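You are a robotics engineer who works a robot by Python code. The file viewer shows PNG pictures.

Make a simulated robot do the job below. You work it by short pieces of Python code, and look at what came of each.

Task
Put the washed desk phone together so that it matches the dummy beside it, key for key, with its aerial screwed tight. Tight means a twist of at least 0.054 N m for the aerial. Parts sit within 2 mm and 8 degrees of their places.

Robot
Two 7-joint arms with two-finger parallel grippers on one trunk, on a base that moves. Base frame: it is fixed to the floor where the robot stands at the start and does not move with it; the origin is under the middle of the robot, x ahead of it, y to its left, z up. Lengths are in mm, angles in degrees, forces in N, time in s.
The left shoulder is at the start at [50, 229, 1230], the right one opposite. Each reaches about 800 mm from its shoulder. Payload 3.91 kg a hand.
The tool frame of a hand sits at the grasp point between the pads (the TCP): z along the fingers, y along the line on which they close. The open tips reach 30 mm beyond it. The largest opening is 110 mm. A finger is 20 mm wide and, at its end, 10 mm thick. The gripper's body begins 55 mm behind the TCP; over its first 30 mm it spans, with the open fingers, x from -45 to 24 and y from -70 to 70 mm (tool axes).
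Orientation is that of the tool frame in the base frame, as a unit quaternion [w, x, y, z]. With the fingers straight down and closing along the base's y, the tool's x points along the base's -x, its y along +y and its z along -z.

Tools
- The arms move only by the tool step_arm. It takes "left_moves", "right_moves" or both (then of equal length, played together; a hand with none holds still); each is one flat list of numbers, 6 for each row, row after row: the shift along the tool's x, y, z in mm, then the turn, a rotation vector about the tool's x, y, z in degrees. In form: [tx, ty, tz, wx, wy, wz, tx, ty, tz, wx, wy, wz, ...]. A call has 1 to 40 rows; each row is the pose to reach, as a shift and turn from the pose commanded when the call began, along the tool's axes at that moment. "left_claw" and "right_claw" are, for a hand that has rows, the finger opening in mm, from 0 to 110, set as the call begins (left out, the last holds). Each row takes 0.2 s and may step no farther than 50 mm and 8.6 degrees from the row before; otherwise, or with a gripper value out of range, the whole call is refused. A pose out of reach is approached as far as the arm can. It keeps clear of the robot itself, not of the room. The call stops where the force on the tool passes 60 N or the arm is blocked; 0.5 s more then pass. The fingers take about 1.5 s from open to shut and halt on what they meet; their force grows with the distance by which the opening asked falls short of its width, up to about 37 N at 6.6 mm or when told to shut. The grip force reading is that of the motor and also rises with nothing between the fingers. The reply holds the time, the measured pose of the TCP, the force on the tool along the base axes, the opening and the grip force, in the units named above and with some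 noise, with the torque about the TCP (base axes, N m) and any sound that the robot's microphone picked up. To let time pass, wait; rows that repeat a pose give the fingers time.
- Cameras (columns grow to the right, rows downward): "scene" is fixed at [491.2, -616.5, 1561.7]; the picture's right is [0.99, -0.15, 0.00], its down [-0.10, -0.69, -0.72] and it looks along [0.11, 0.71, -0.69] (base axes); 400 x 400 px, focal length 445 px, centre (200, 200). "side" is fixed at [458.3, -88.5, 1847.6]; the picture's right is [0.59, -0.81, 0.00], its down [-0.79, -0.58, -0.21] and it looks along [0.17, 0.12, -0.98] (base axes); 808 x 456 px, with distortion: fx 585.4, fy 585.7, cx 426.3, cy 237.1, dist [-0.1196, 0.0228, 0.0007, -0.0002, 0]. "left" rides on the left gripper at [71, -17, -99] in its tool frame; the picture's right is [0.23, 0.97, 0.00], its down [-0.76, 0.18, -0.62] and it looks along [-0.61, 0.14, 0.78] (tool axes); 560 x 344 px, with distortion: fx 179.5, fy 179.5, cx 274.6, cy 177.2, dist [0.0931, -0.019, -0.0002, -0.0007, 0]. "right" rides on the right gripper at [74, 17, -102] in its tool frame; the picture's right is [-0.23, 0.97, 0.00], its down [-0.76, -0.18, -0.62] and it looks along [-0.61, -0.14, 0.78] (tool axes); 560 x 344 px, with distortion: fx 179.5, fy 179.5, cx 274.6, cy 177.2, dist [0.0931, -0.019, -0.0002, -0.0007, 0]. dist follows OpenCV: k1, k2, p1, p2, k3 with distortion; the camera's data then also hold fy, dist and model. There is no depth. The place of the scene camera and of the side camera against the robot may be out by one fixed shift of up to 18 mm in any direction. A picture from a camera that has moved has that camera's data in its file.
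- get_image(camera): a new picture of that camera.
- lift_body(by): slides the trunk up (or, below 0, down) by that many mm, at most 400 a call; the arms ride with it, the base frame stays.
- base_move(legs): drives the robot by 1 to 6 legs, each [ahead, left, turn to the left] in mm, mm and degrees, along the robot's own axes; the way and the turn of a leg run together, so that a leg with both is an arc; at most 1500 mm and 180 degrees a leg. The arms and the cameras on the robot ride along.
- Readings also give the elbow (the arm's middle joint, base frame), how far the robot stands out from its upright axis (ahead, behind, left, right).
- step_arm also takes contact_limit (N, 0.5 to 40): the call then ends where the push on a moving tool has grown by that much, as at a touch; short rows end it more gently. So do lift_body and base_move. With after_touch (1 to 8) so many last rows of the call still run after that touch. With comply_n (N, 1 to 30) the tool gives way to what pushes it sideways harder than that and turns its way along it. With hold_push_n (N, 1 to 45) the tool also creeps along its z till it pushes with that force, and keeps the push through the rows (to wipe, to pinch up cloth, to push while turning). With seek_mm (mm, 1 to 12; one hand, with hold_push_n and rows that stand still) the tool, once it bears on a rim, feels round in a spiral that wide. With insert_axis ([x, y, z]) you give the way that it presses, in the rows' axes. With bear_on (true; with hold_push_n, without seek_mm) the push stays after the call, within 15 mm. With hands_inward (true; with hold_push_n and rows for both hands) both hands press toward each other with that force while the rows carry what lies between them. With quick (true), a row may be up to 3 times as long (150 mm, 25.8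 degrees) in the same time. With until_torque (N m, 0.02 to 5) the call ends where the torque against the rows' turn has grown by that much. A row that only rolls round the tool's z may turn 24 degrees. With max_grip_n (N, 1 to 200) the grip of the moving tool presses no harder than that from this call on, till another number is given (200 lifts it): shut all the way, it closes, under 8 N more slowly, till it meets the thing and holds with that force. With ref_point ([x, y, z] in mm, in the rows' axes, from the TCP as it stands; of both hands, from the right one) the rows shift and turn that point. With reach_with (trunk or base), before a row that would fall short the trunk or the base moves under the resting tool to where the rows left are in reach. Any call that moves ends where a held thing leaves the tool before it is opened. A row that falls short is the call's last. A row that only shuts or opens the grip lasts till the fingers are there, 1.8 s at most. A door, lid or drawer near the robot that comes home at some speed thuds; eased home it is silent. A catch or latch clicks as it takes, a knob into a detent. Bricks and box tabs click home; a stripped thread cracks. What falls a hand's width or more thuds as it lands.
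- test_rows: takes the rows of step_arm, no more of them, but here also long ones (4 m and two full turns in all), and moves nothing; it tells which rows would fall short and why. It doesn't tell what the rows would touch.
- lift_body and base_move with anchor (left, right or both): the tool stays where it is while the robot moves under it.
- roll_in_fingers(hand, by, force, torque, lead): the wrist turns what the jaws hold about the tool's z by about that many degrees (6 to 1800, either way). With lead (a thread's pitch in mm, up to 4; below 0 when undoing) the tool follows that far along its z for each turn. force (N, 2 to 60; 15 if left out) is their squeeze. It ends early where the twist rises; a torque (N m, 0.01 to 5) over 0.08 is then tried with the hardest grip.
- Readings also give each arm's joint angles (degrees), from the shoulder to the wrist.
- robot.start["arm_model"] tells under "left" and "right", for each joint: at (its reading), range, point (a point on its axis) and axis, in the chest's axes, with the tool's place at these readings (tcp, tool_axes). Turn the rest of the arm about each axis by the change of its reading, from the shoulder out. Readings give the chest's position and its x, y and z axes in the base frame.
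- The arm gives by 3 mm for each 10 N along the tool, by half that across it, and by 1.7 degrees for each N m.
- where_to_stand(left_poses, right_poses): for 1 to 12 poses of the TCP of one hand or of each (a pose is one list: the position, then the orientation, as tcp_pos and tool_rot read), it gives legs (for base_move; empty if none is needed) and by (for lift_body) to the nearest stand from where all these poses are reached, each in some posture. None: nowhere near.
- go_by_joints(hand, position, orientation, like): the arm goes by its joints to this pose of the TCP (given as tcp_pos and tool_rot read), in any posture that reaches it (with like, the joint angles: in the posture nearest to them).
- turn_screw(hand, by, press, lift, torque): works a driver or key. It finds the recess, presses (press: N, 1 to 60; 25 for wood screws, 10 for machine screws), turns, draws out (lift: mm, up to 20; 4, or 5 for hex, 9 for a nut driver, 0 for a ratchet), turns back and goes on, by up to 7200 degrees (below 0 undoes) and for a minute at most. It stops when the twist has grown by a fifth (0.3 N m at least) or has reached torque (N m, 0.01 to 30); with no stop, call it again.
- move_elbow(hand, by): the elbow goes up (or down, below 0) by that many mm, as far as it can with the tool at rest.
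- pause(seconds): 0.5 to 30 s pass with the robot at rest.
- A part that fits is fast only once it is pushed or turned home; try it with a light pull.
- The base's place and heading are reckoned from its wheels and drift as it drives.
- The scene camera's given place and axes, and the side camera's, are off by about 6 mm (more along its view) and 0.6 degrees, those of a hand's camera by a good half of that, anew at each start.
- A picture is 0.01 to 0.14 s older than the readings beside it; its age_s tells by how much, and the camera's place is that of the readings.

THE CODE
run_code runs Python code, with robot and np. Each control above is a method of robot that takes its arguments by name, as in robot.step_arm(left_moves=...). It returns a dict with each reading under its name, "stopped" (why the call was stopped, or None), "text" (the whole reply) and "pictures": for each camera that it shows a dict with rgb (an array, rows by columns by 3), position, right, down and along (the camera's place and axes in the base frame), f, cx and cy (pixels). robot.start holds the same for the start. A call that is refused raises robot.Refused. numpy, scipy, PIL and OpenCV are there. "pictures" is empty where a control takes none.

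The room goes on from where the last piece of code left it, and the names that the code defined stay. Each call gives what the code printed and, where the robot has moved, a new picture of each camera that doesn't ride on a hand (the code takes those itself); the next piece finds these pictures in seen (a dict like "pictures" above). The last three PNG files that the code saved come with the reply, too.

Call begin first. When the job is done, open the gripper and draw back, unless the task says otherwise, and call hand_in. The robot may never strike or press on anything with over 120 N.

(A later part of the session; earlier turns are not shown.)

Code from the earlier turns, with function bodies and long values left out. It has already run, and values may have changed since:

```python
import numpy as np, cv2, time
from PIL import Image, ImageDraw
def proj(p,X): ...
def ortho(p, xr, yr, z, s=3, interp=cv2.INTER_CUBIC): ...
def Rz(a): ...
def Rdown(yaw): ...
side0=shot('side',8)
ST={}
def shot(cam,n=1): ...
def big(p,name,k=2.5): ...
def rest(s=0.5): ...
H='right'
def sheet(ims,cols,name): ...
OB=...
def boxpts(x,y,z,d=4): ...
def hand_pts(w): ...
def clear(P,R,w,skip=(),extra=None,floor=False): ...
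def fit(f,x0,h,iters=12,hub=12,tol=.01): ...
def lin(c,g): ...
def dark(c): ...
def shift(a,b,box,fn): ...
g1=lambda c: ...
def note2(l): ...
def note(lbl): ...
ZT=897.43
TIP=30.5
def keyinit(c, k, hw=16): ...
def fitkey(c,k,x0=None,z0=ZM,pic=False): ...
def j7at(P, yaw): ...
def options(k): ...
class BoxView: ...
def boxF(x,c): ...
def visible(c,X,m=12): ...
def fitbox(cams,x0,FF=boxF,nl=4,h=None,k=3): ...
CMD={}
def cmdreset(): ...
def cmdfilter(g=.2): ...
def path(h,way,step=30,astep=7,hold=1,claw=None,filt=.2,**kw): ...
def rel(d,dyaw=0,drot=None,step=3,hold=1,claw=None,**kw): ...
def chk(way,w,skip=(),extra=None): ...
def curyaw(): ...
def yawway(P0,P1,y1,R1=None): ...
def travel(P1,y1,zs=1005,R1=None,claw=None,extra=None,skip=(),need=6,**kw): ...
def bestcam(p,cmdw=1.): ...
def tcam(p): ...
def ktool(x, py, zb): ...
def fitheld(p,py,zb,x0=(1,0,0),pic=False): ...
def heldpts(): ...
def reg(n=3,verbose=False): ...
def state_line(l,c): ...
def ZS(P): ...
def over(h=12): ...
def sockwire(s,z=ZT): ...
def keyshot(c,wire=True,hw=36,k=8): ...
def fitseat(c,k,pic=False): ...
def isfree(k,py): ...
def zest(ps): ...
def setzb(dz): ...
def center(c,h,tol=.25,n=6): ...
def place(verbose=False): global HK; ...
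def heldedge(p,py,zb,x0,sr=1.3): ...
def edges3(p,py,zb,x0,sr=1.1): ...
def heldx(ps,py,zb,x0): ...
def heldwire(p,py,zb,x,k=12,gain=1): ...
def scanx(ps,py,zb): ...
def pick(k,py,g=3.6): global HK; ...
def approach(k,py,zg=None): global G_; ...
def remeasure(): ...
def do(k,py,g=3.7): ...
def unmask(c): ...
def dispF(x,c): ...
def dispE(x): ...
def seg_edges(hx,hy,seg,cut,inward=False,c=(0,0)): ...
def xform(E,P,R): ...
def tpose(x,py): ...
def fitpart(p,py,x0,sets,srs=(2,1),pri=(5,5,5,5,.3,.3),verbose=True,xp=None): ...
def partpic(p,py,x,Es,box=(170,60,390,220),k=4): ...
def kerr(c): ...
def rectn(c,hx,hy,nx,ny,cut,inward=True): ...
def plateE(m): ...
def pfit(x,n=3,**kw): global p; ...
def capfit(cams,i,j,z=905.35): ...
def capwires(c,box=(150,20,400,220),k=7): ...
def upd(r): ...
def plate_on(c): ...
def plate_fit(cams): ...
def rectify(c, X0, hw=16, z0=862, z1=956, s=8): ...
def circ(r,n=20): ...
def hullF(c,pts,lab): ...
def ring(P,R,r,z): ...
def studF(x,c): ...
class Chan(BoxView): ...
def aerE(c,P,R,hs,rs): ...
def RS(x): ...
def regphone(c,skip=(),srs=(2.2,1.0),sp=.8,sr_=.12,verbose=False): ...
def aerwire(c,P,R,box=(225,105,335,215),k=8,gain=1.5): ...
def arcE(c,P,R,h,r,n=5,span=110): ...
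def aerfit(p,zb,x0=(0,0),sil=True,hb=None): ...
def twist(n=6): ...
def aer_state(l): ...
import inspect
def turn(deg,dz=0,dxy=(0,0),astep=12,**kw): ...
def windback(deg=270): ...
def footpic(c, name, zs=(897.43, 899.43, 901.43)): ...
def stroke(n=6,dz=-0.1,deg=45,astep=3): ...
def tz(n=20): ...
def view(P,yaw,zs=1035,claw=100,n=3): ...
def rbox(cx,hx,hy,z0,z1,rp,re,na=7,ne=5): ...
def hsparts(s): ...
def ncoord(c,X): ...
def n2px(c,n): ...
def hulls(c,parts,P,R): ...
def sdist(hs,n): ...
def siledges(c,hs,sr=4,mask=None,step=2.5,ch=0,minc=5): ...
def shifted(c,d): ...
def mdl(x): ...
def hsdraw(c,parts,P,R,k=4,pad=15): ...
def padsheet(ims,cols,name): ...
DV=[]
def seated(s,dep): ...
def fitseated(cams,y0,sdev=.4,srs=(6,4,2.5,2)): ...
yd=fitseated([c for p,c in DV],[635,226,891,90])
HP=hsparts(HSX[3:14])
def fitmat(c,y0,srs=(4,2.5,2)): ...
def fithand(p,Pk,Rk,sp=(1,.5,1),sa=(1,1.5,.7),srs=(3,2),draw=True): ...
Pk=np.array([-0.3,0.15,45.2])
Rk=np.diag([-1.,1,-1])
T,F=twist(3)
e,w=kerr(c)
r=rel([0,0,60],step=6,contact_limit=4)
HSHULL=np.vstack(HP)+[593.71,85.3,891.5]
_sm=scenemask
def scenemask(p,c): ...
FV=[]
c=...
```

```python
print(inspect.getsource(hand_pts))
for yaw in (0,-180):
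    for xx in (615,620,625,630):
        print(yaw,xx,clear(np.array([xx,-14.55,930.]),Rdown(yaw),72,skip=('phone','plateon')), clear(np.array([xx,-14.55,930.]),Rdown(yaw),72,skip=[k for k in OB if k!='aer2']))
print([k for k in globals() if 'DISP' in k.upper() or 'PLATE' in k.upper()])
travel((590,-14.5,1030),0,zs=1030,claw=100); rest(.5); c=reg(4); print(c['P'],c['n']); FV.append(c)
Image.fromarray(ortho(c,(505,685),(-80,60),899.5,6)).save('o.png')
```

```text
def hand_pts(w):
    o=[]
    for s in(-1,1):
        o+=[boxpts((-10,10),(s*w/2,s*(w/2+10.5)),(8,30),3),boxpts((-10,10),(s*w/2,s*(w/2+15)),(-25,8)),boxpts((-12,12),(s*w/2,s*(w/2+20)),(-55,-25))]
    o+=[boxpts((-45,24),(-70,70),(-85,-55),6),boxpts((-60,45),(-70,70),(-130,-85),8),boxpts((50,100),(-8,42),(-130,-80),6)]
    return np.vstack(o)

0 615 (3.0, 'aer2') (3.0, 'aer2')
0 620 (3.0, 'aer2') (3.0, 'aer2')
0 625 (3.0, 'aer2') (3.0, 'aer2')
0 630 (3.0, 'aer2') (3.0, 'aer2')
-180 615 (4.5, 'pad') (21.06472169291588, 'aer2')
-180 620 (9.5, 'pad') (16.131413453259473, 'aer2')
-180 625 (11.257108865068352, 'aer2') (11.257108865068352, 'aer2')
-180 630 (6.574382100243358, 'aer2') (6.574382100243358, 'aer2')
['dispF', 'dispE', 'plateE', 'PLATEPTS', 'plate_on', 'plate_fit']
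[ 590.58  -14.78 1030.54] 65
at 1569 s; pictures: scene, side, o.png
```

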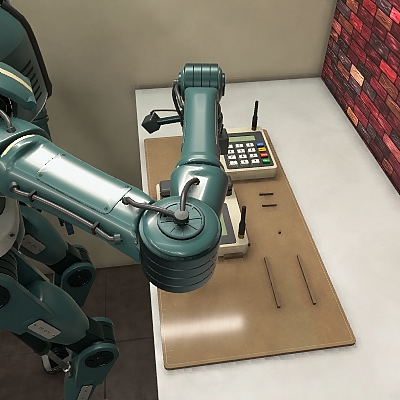

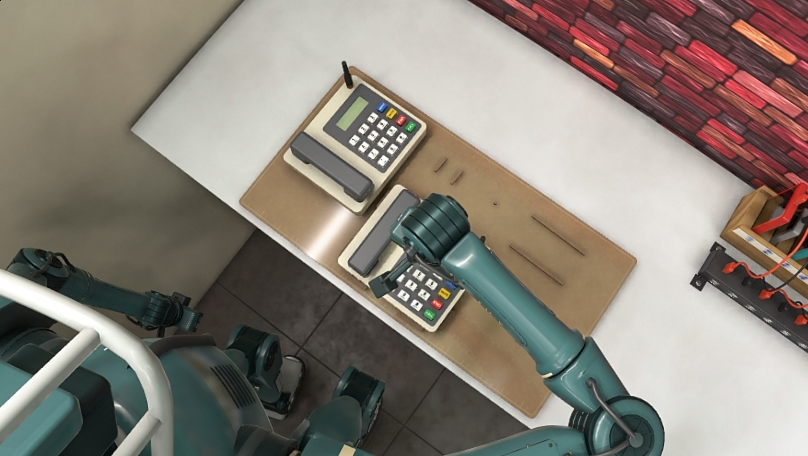

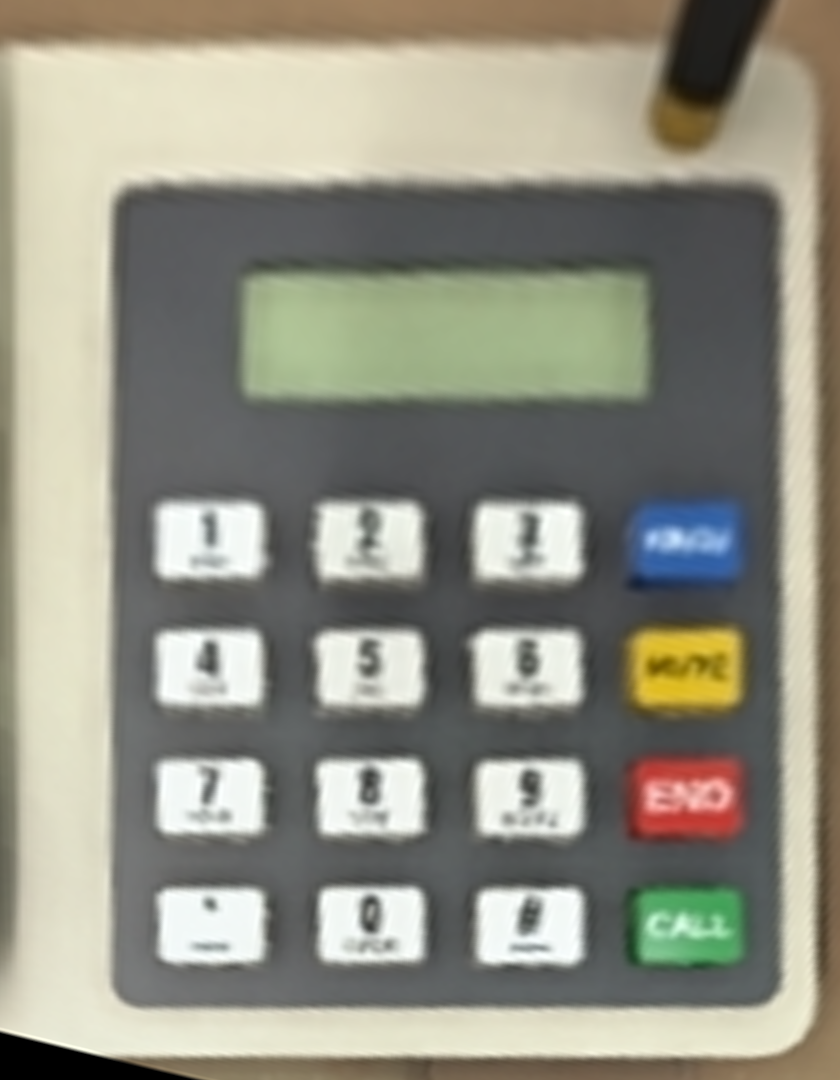

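```python
print(clear(np.array([621,-14.55,929.]),Rdown(-180),76,skip=('phone','plateon')))
travel((621,-14.55,1030),-180,zs=1030,claw=76)
c=reg(3); print(c['P'],c['n'],np.degrees(c['Rt'][:2,2]))
r=rel([621-c['P'][0],-14.55-c['P'][1],940-c['P'][2]],step=10,contact_limit=4); print(r['stopped'])
c=reg(3); print(c['P'],c['n'],c['sd'])
if not r['stopped']:
    r=rel([0,0,-16],step=1,contact_limit=10); T,F=twist(2); c=reg(3); print('F',F,'T',T,'tips at',c['P'][2]-TIP,c['P'],c['n'])
    big(c,'a1.png',3)
    r=rel([0,0,8],step=2); r=rel([0,0,1035-CMD['P'][2]],step=12,contact_limit=4); print(r['right_tcp_pos'],r['stopped'])
```

```text
(10.5, 'pad')
[ 622.26  -15.43 1030.48] 42 [ 0.05 -0.29]
None
[621.26 -14.49 938.82] 18 [0.16 0.58 1.08 0.17 0.15 0.03]
STOPPED: stopped in row 16 (right hand): the force on the tool changed by as much as was asked; the commanded pose now lies on the row's line, as far along as the tool got
F [-0.21  0.06  0.29] T [ 0.02  0.   -0.01] tips at 899.1709456715645 [620.74 -14.94 929.67] 16
[619.0, -14.2, 1033.5] None
at 1589 s; pictures: scene, side, a1.png
```

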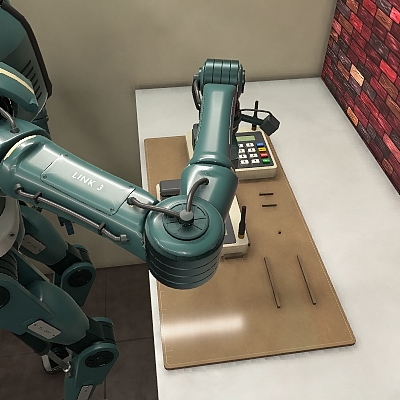

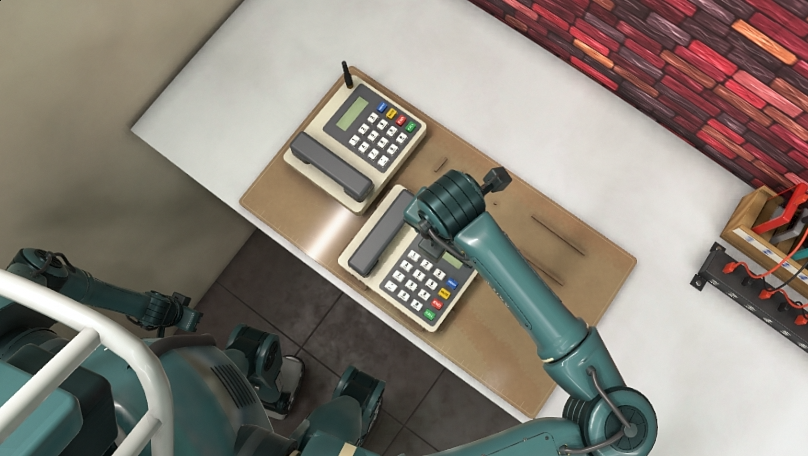

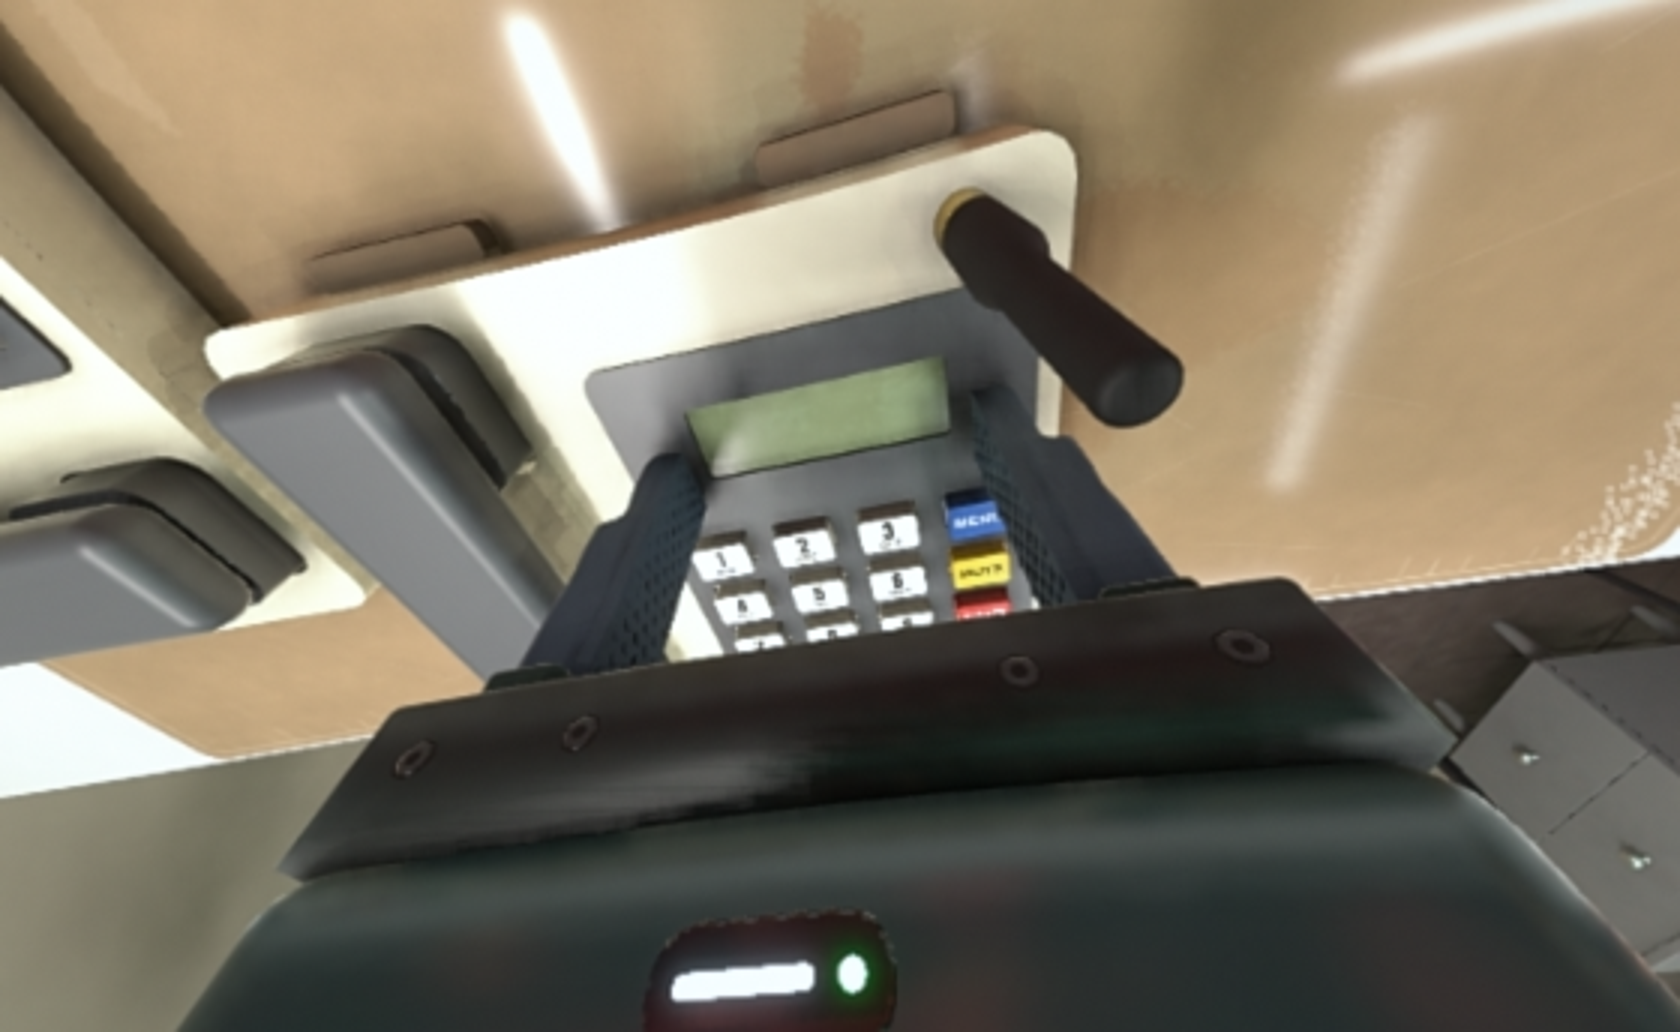

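```python
travel((690,215,1030),-180,zs=1035,claw=100); rest(.5); p=shot(H,5); cd=bestcam(p)
# dummy frame from its handset: map our phone's coordinates onto the dummy
a=yd[3]; Rm=Rz(a); t=np.r_[yd[:2],0]-Rm@np.array([593.71,85.3,0])
def todummy(c):
    q=dict(c); q['position']=Rm.T@(c['position']-t)
    for k in('right','down','along'): q[k]=Rm.T@c[k]
    return q
imd=ortho(todummy(cd),(505,685),(-80,125),905,4)
travel((600,-50,1030),-90,zs=1035,claw=100); rest(.5); c1=reg(5)
travel((600,10,1030),-255,zs=1035,claw=100); rest(.5); c2=reg(5)
imo=ortho(c2,(505,685),(-80,125),905,4)
sheet([imo,imd],2,'o.png')
# aerial heights
for nm,c in (('ours',c1),('ours',c2),('dummy',todummy(cd)),('dummy',todummy(DV[3][1]))):
    print(nm,proj(c,np.array([[666.85,-54.5,ZT],[666.85,-54.5,981.]])).round(0).tolist())
```

```text
ours [[330.0, 99.0], [353.0, 127.0]]
ours [[212.0, 40.0], [178.0, 46.0]]
dummy [[173.0, 44.0], [117.0, 53.0]]
dummy [[415.0, 48.0], [496.0, 58.0]]
at 1604 s; pictures: scene, side, o.png
```

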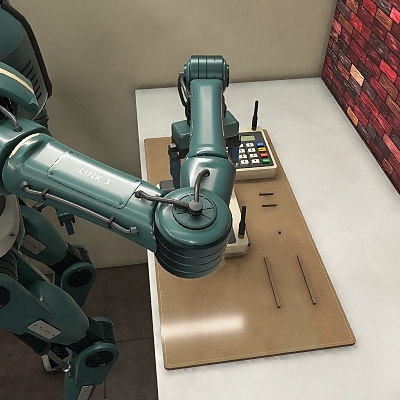

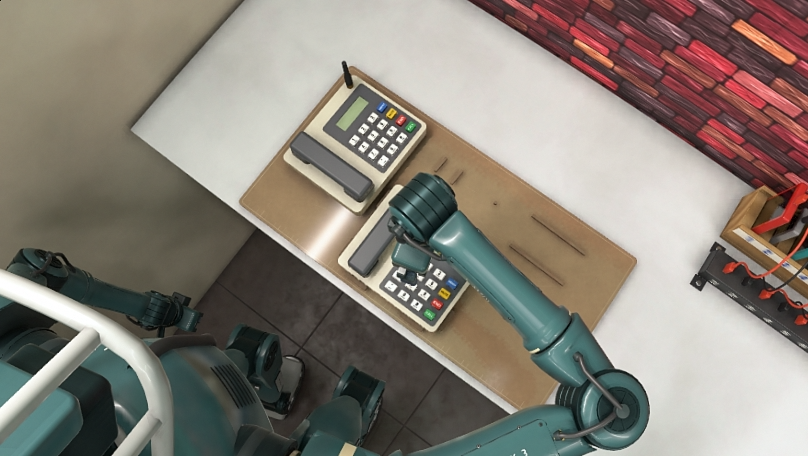

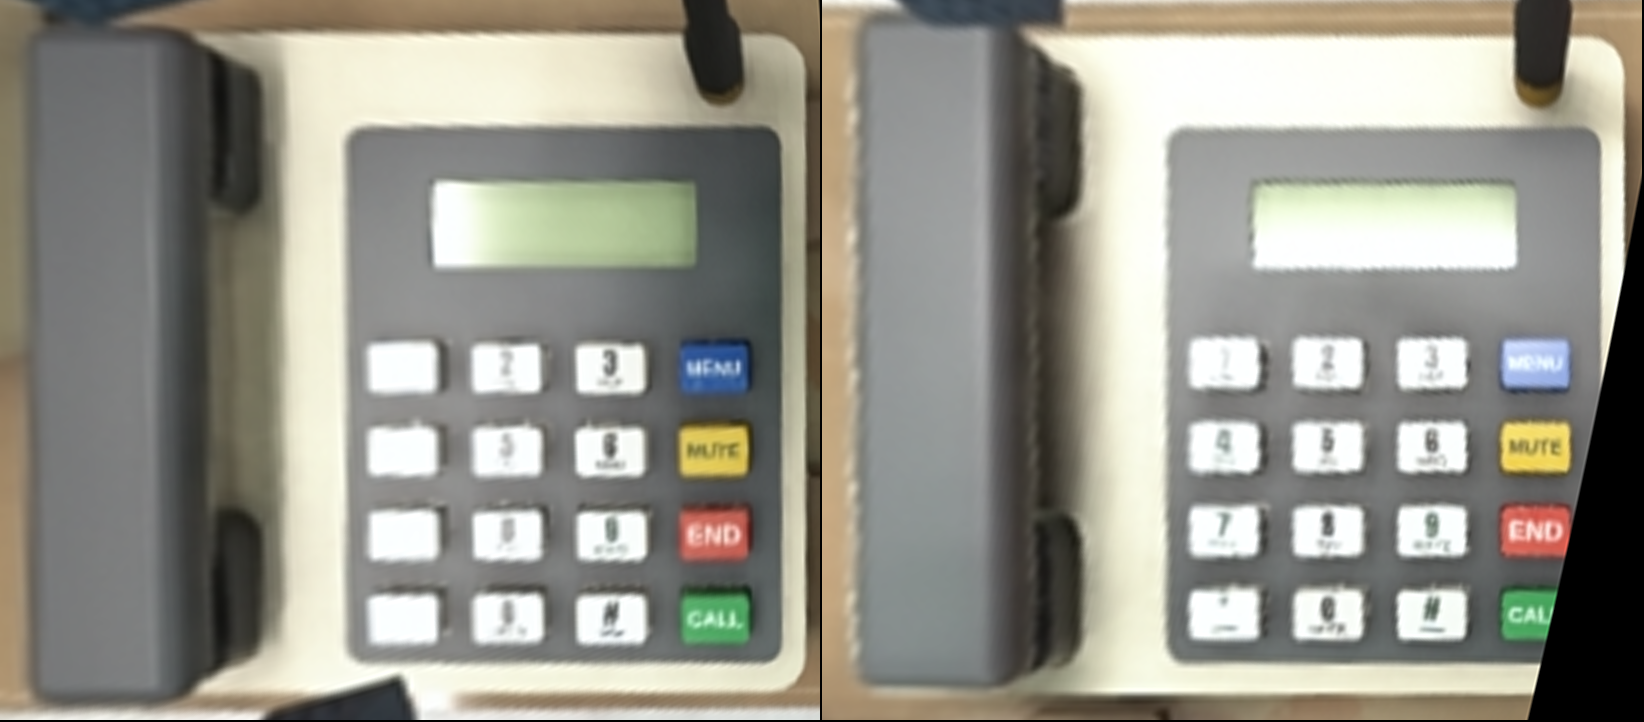

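```python
travel((540,-260,1120),-90,zs=1060,claw=100); r=rest(2); print(r['right_tcp_pos'],r['right_gripper_width'],r['right_mean force'])
def aertop(c,name):
    out=[]
    for X in ([666.85,-54.5],):
        uv=proj(c,np.array([[X[0],X[1],z] for z in (ZT,981.)])); lo=np.maximum(uv.min(0)-14,0).astype(int); hi=np.minimum(uv.max(0)+14,[560,344]).astype(int); k=6
        im=cv2.resize(c['rgb'][lo[1]:hi[1],lo[0]:hi[0]],None,fx=k,fy=k,interpolation=cv2.INTER_CUBIC).copy()
        for z,rr,col in ((ZT,6.2,(255,0,0)),(981.,4.2,(0,255,0))):
            a=np.linspace(0,2*np.pi,40); q=(proj(c,np.c_[X[0]+rr*np.cos(a),X[1]+rr*np.sin(a),np.full(40,z)])-lo+.5)*k
            for u,v in q: cv2.circle(im,(int(u),int(v)),1,col,-1)
    return im
padsheet([aertop(c1,''),aertop(c2,''),aertop(todummy(cd),''),aertop(todummy(DV[3][1]),'')],2,'o.png')
```

```text
[541.1, -259.9, 1118.1] 100.3 [-0.19, -0.03, -0.11]
at 1612 s; pictures: scene, side, o.png
```

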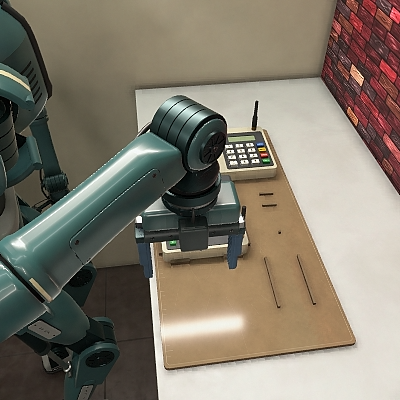

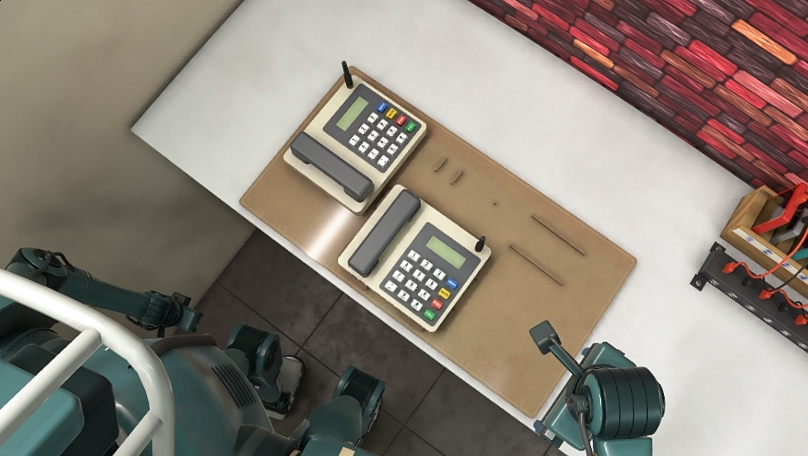

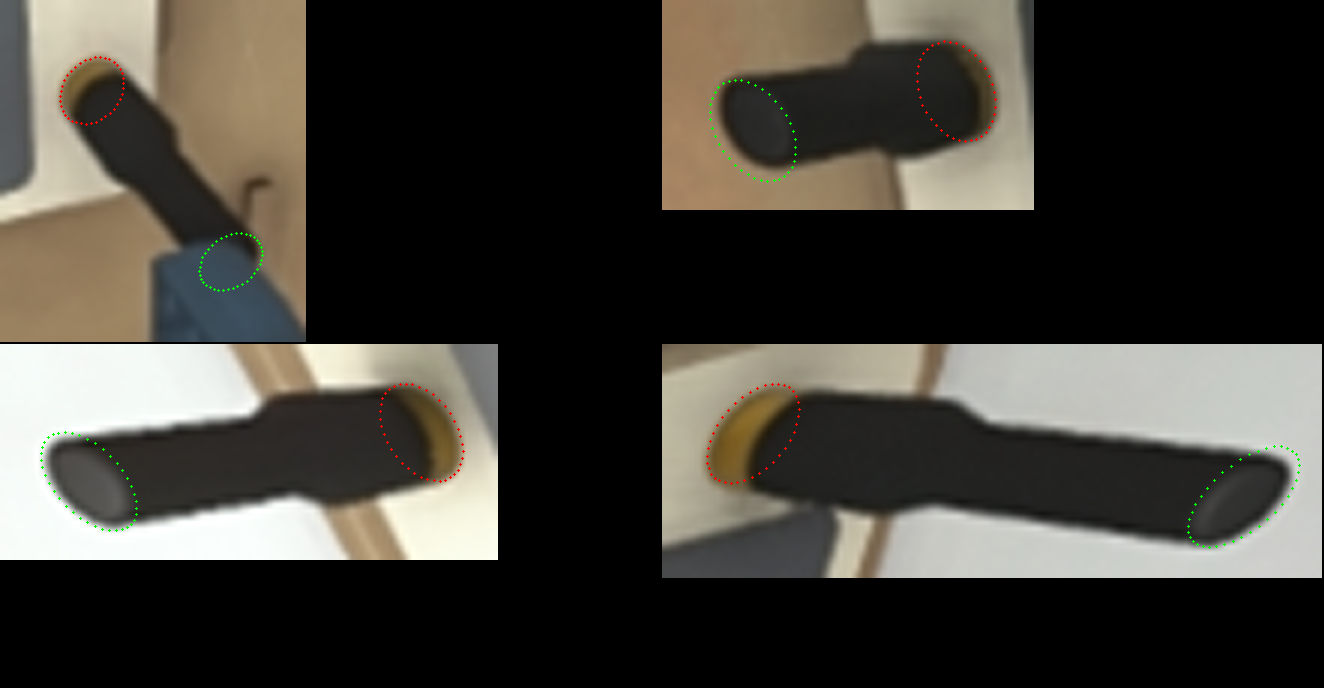

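```python
s1=robot.get_image(camera='side')['pictures']['side']['rgb']; s0=side0['rgb'] if isinstance(side0,dict) else side0
up=lambda im: cv2.resize(np.asarray(im)[40:440,220:808].astype(np.uint8),None,fx=1.6,fy=1.6,interpolation=cv2.INTER_CUBIC)
sheet([up(s0),up(s1)],2,'o.png')
```

```text
at 1612 s; pictures: o.png
```

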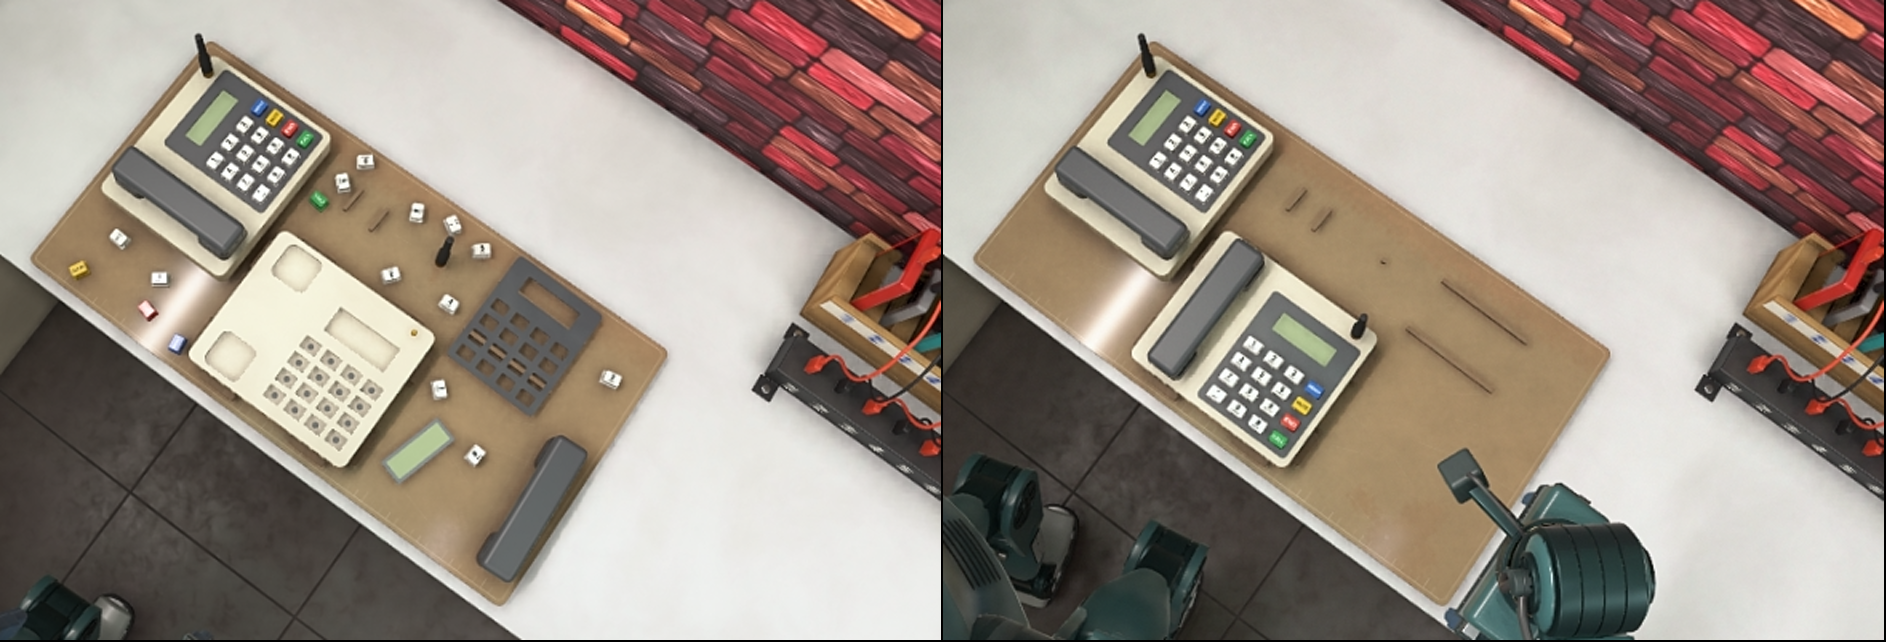

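Request:
hand_in()

```text
Handed in.
```

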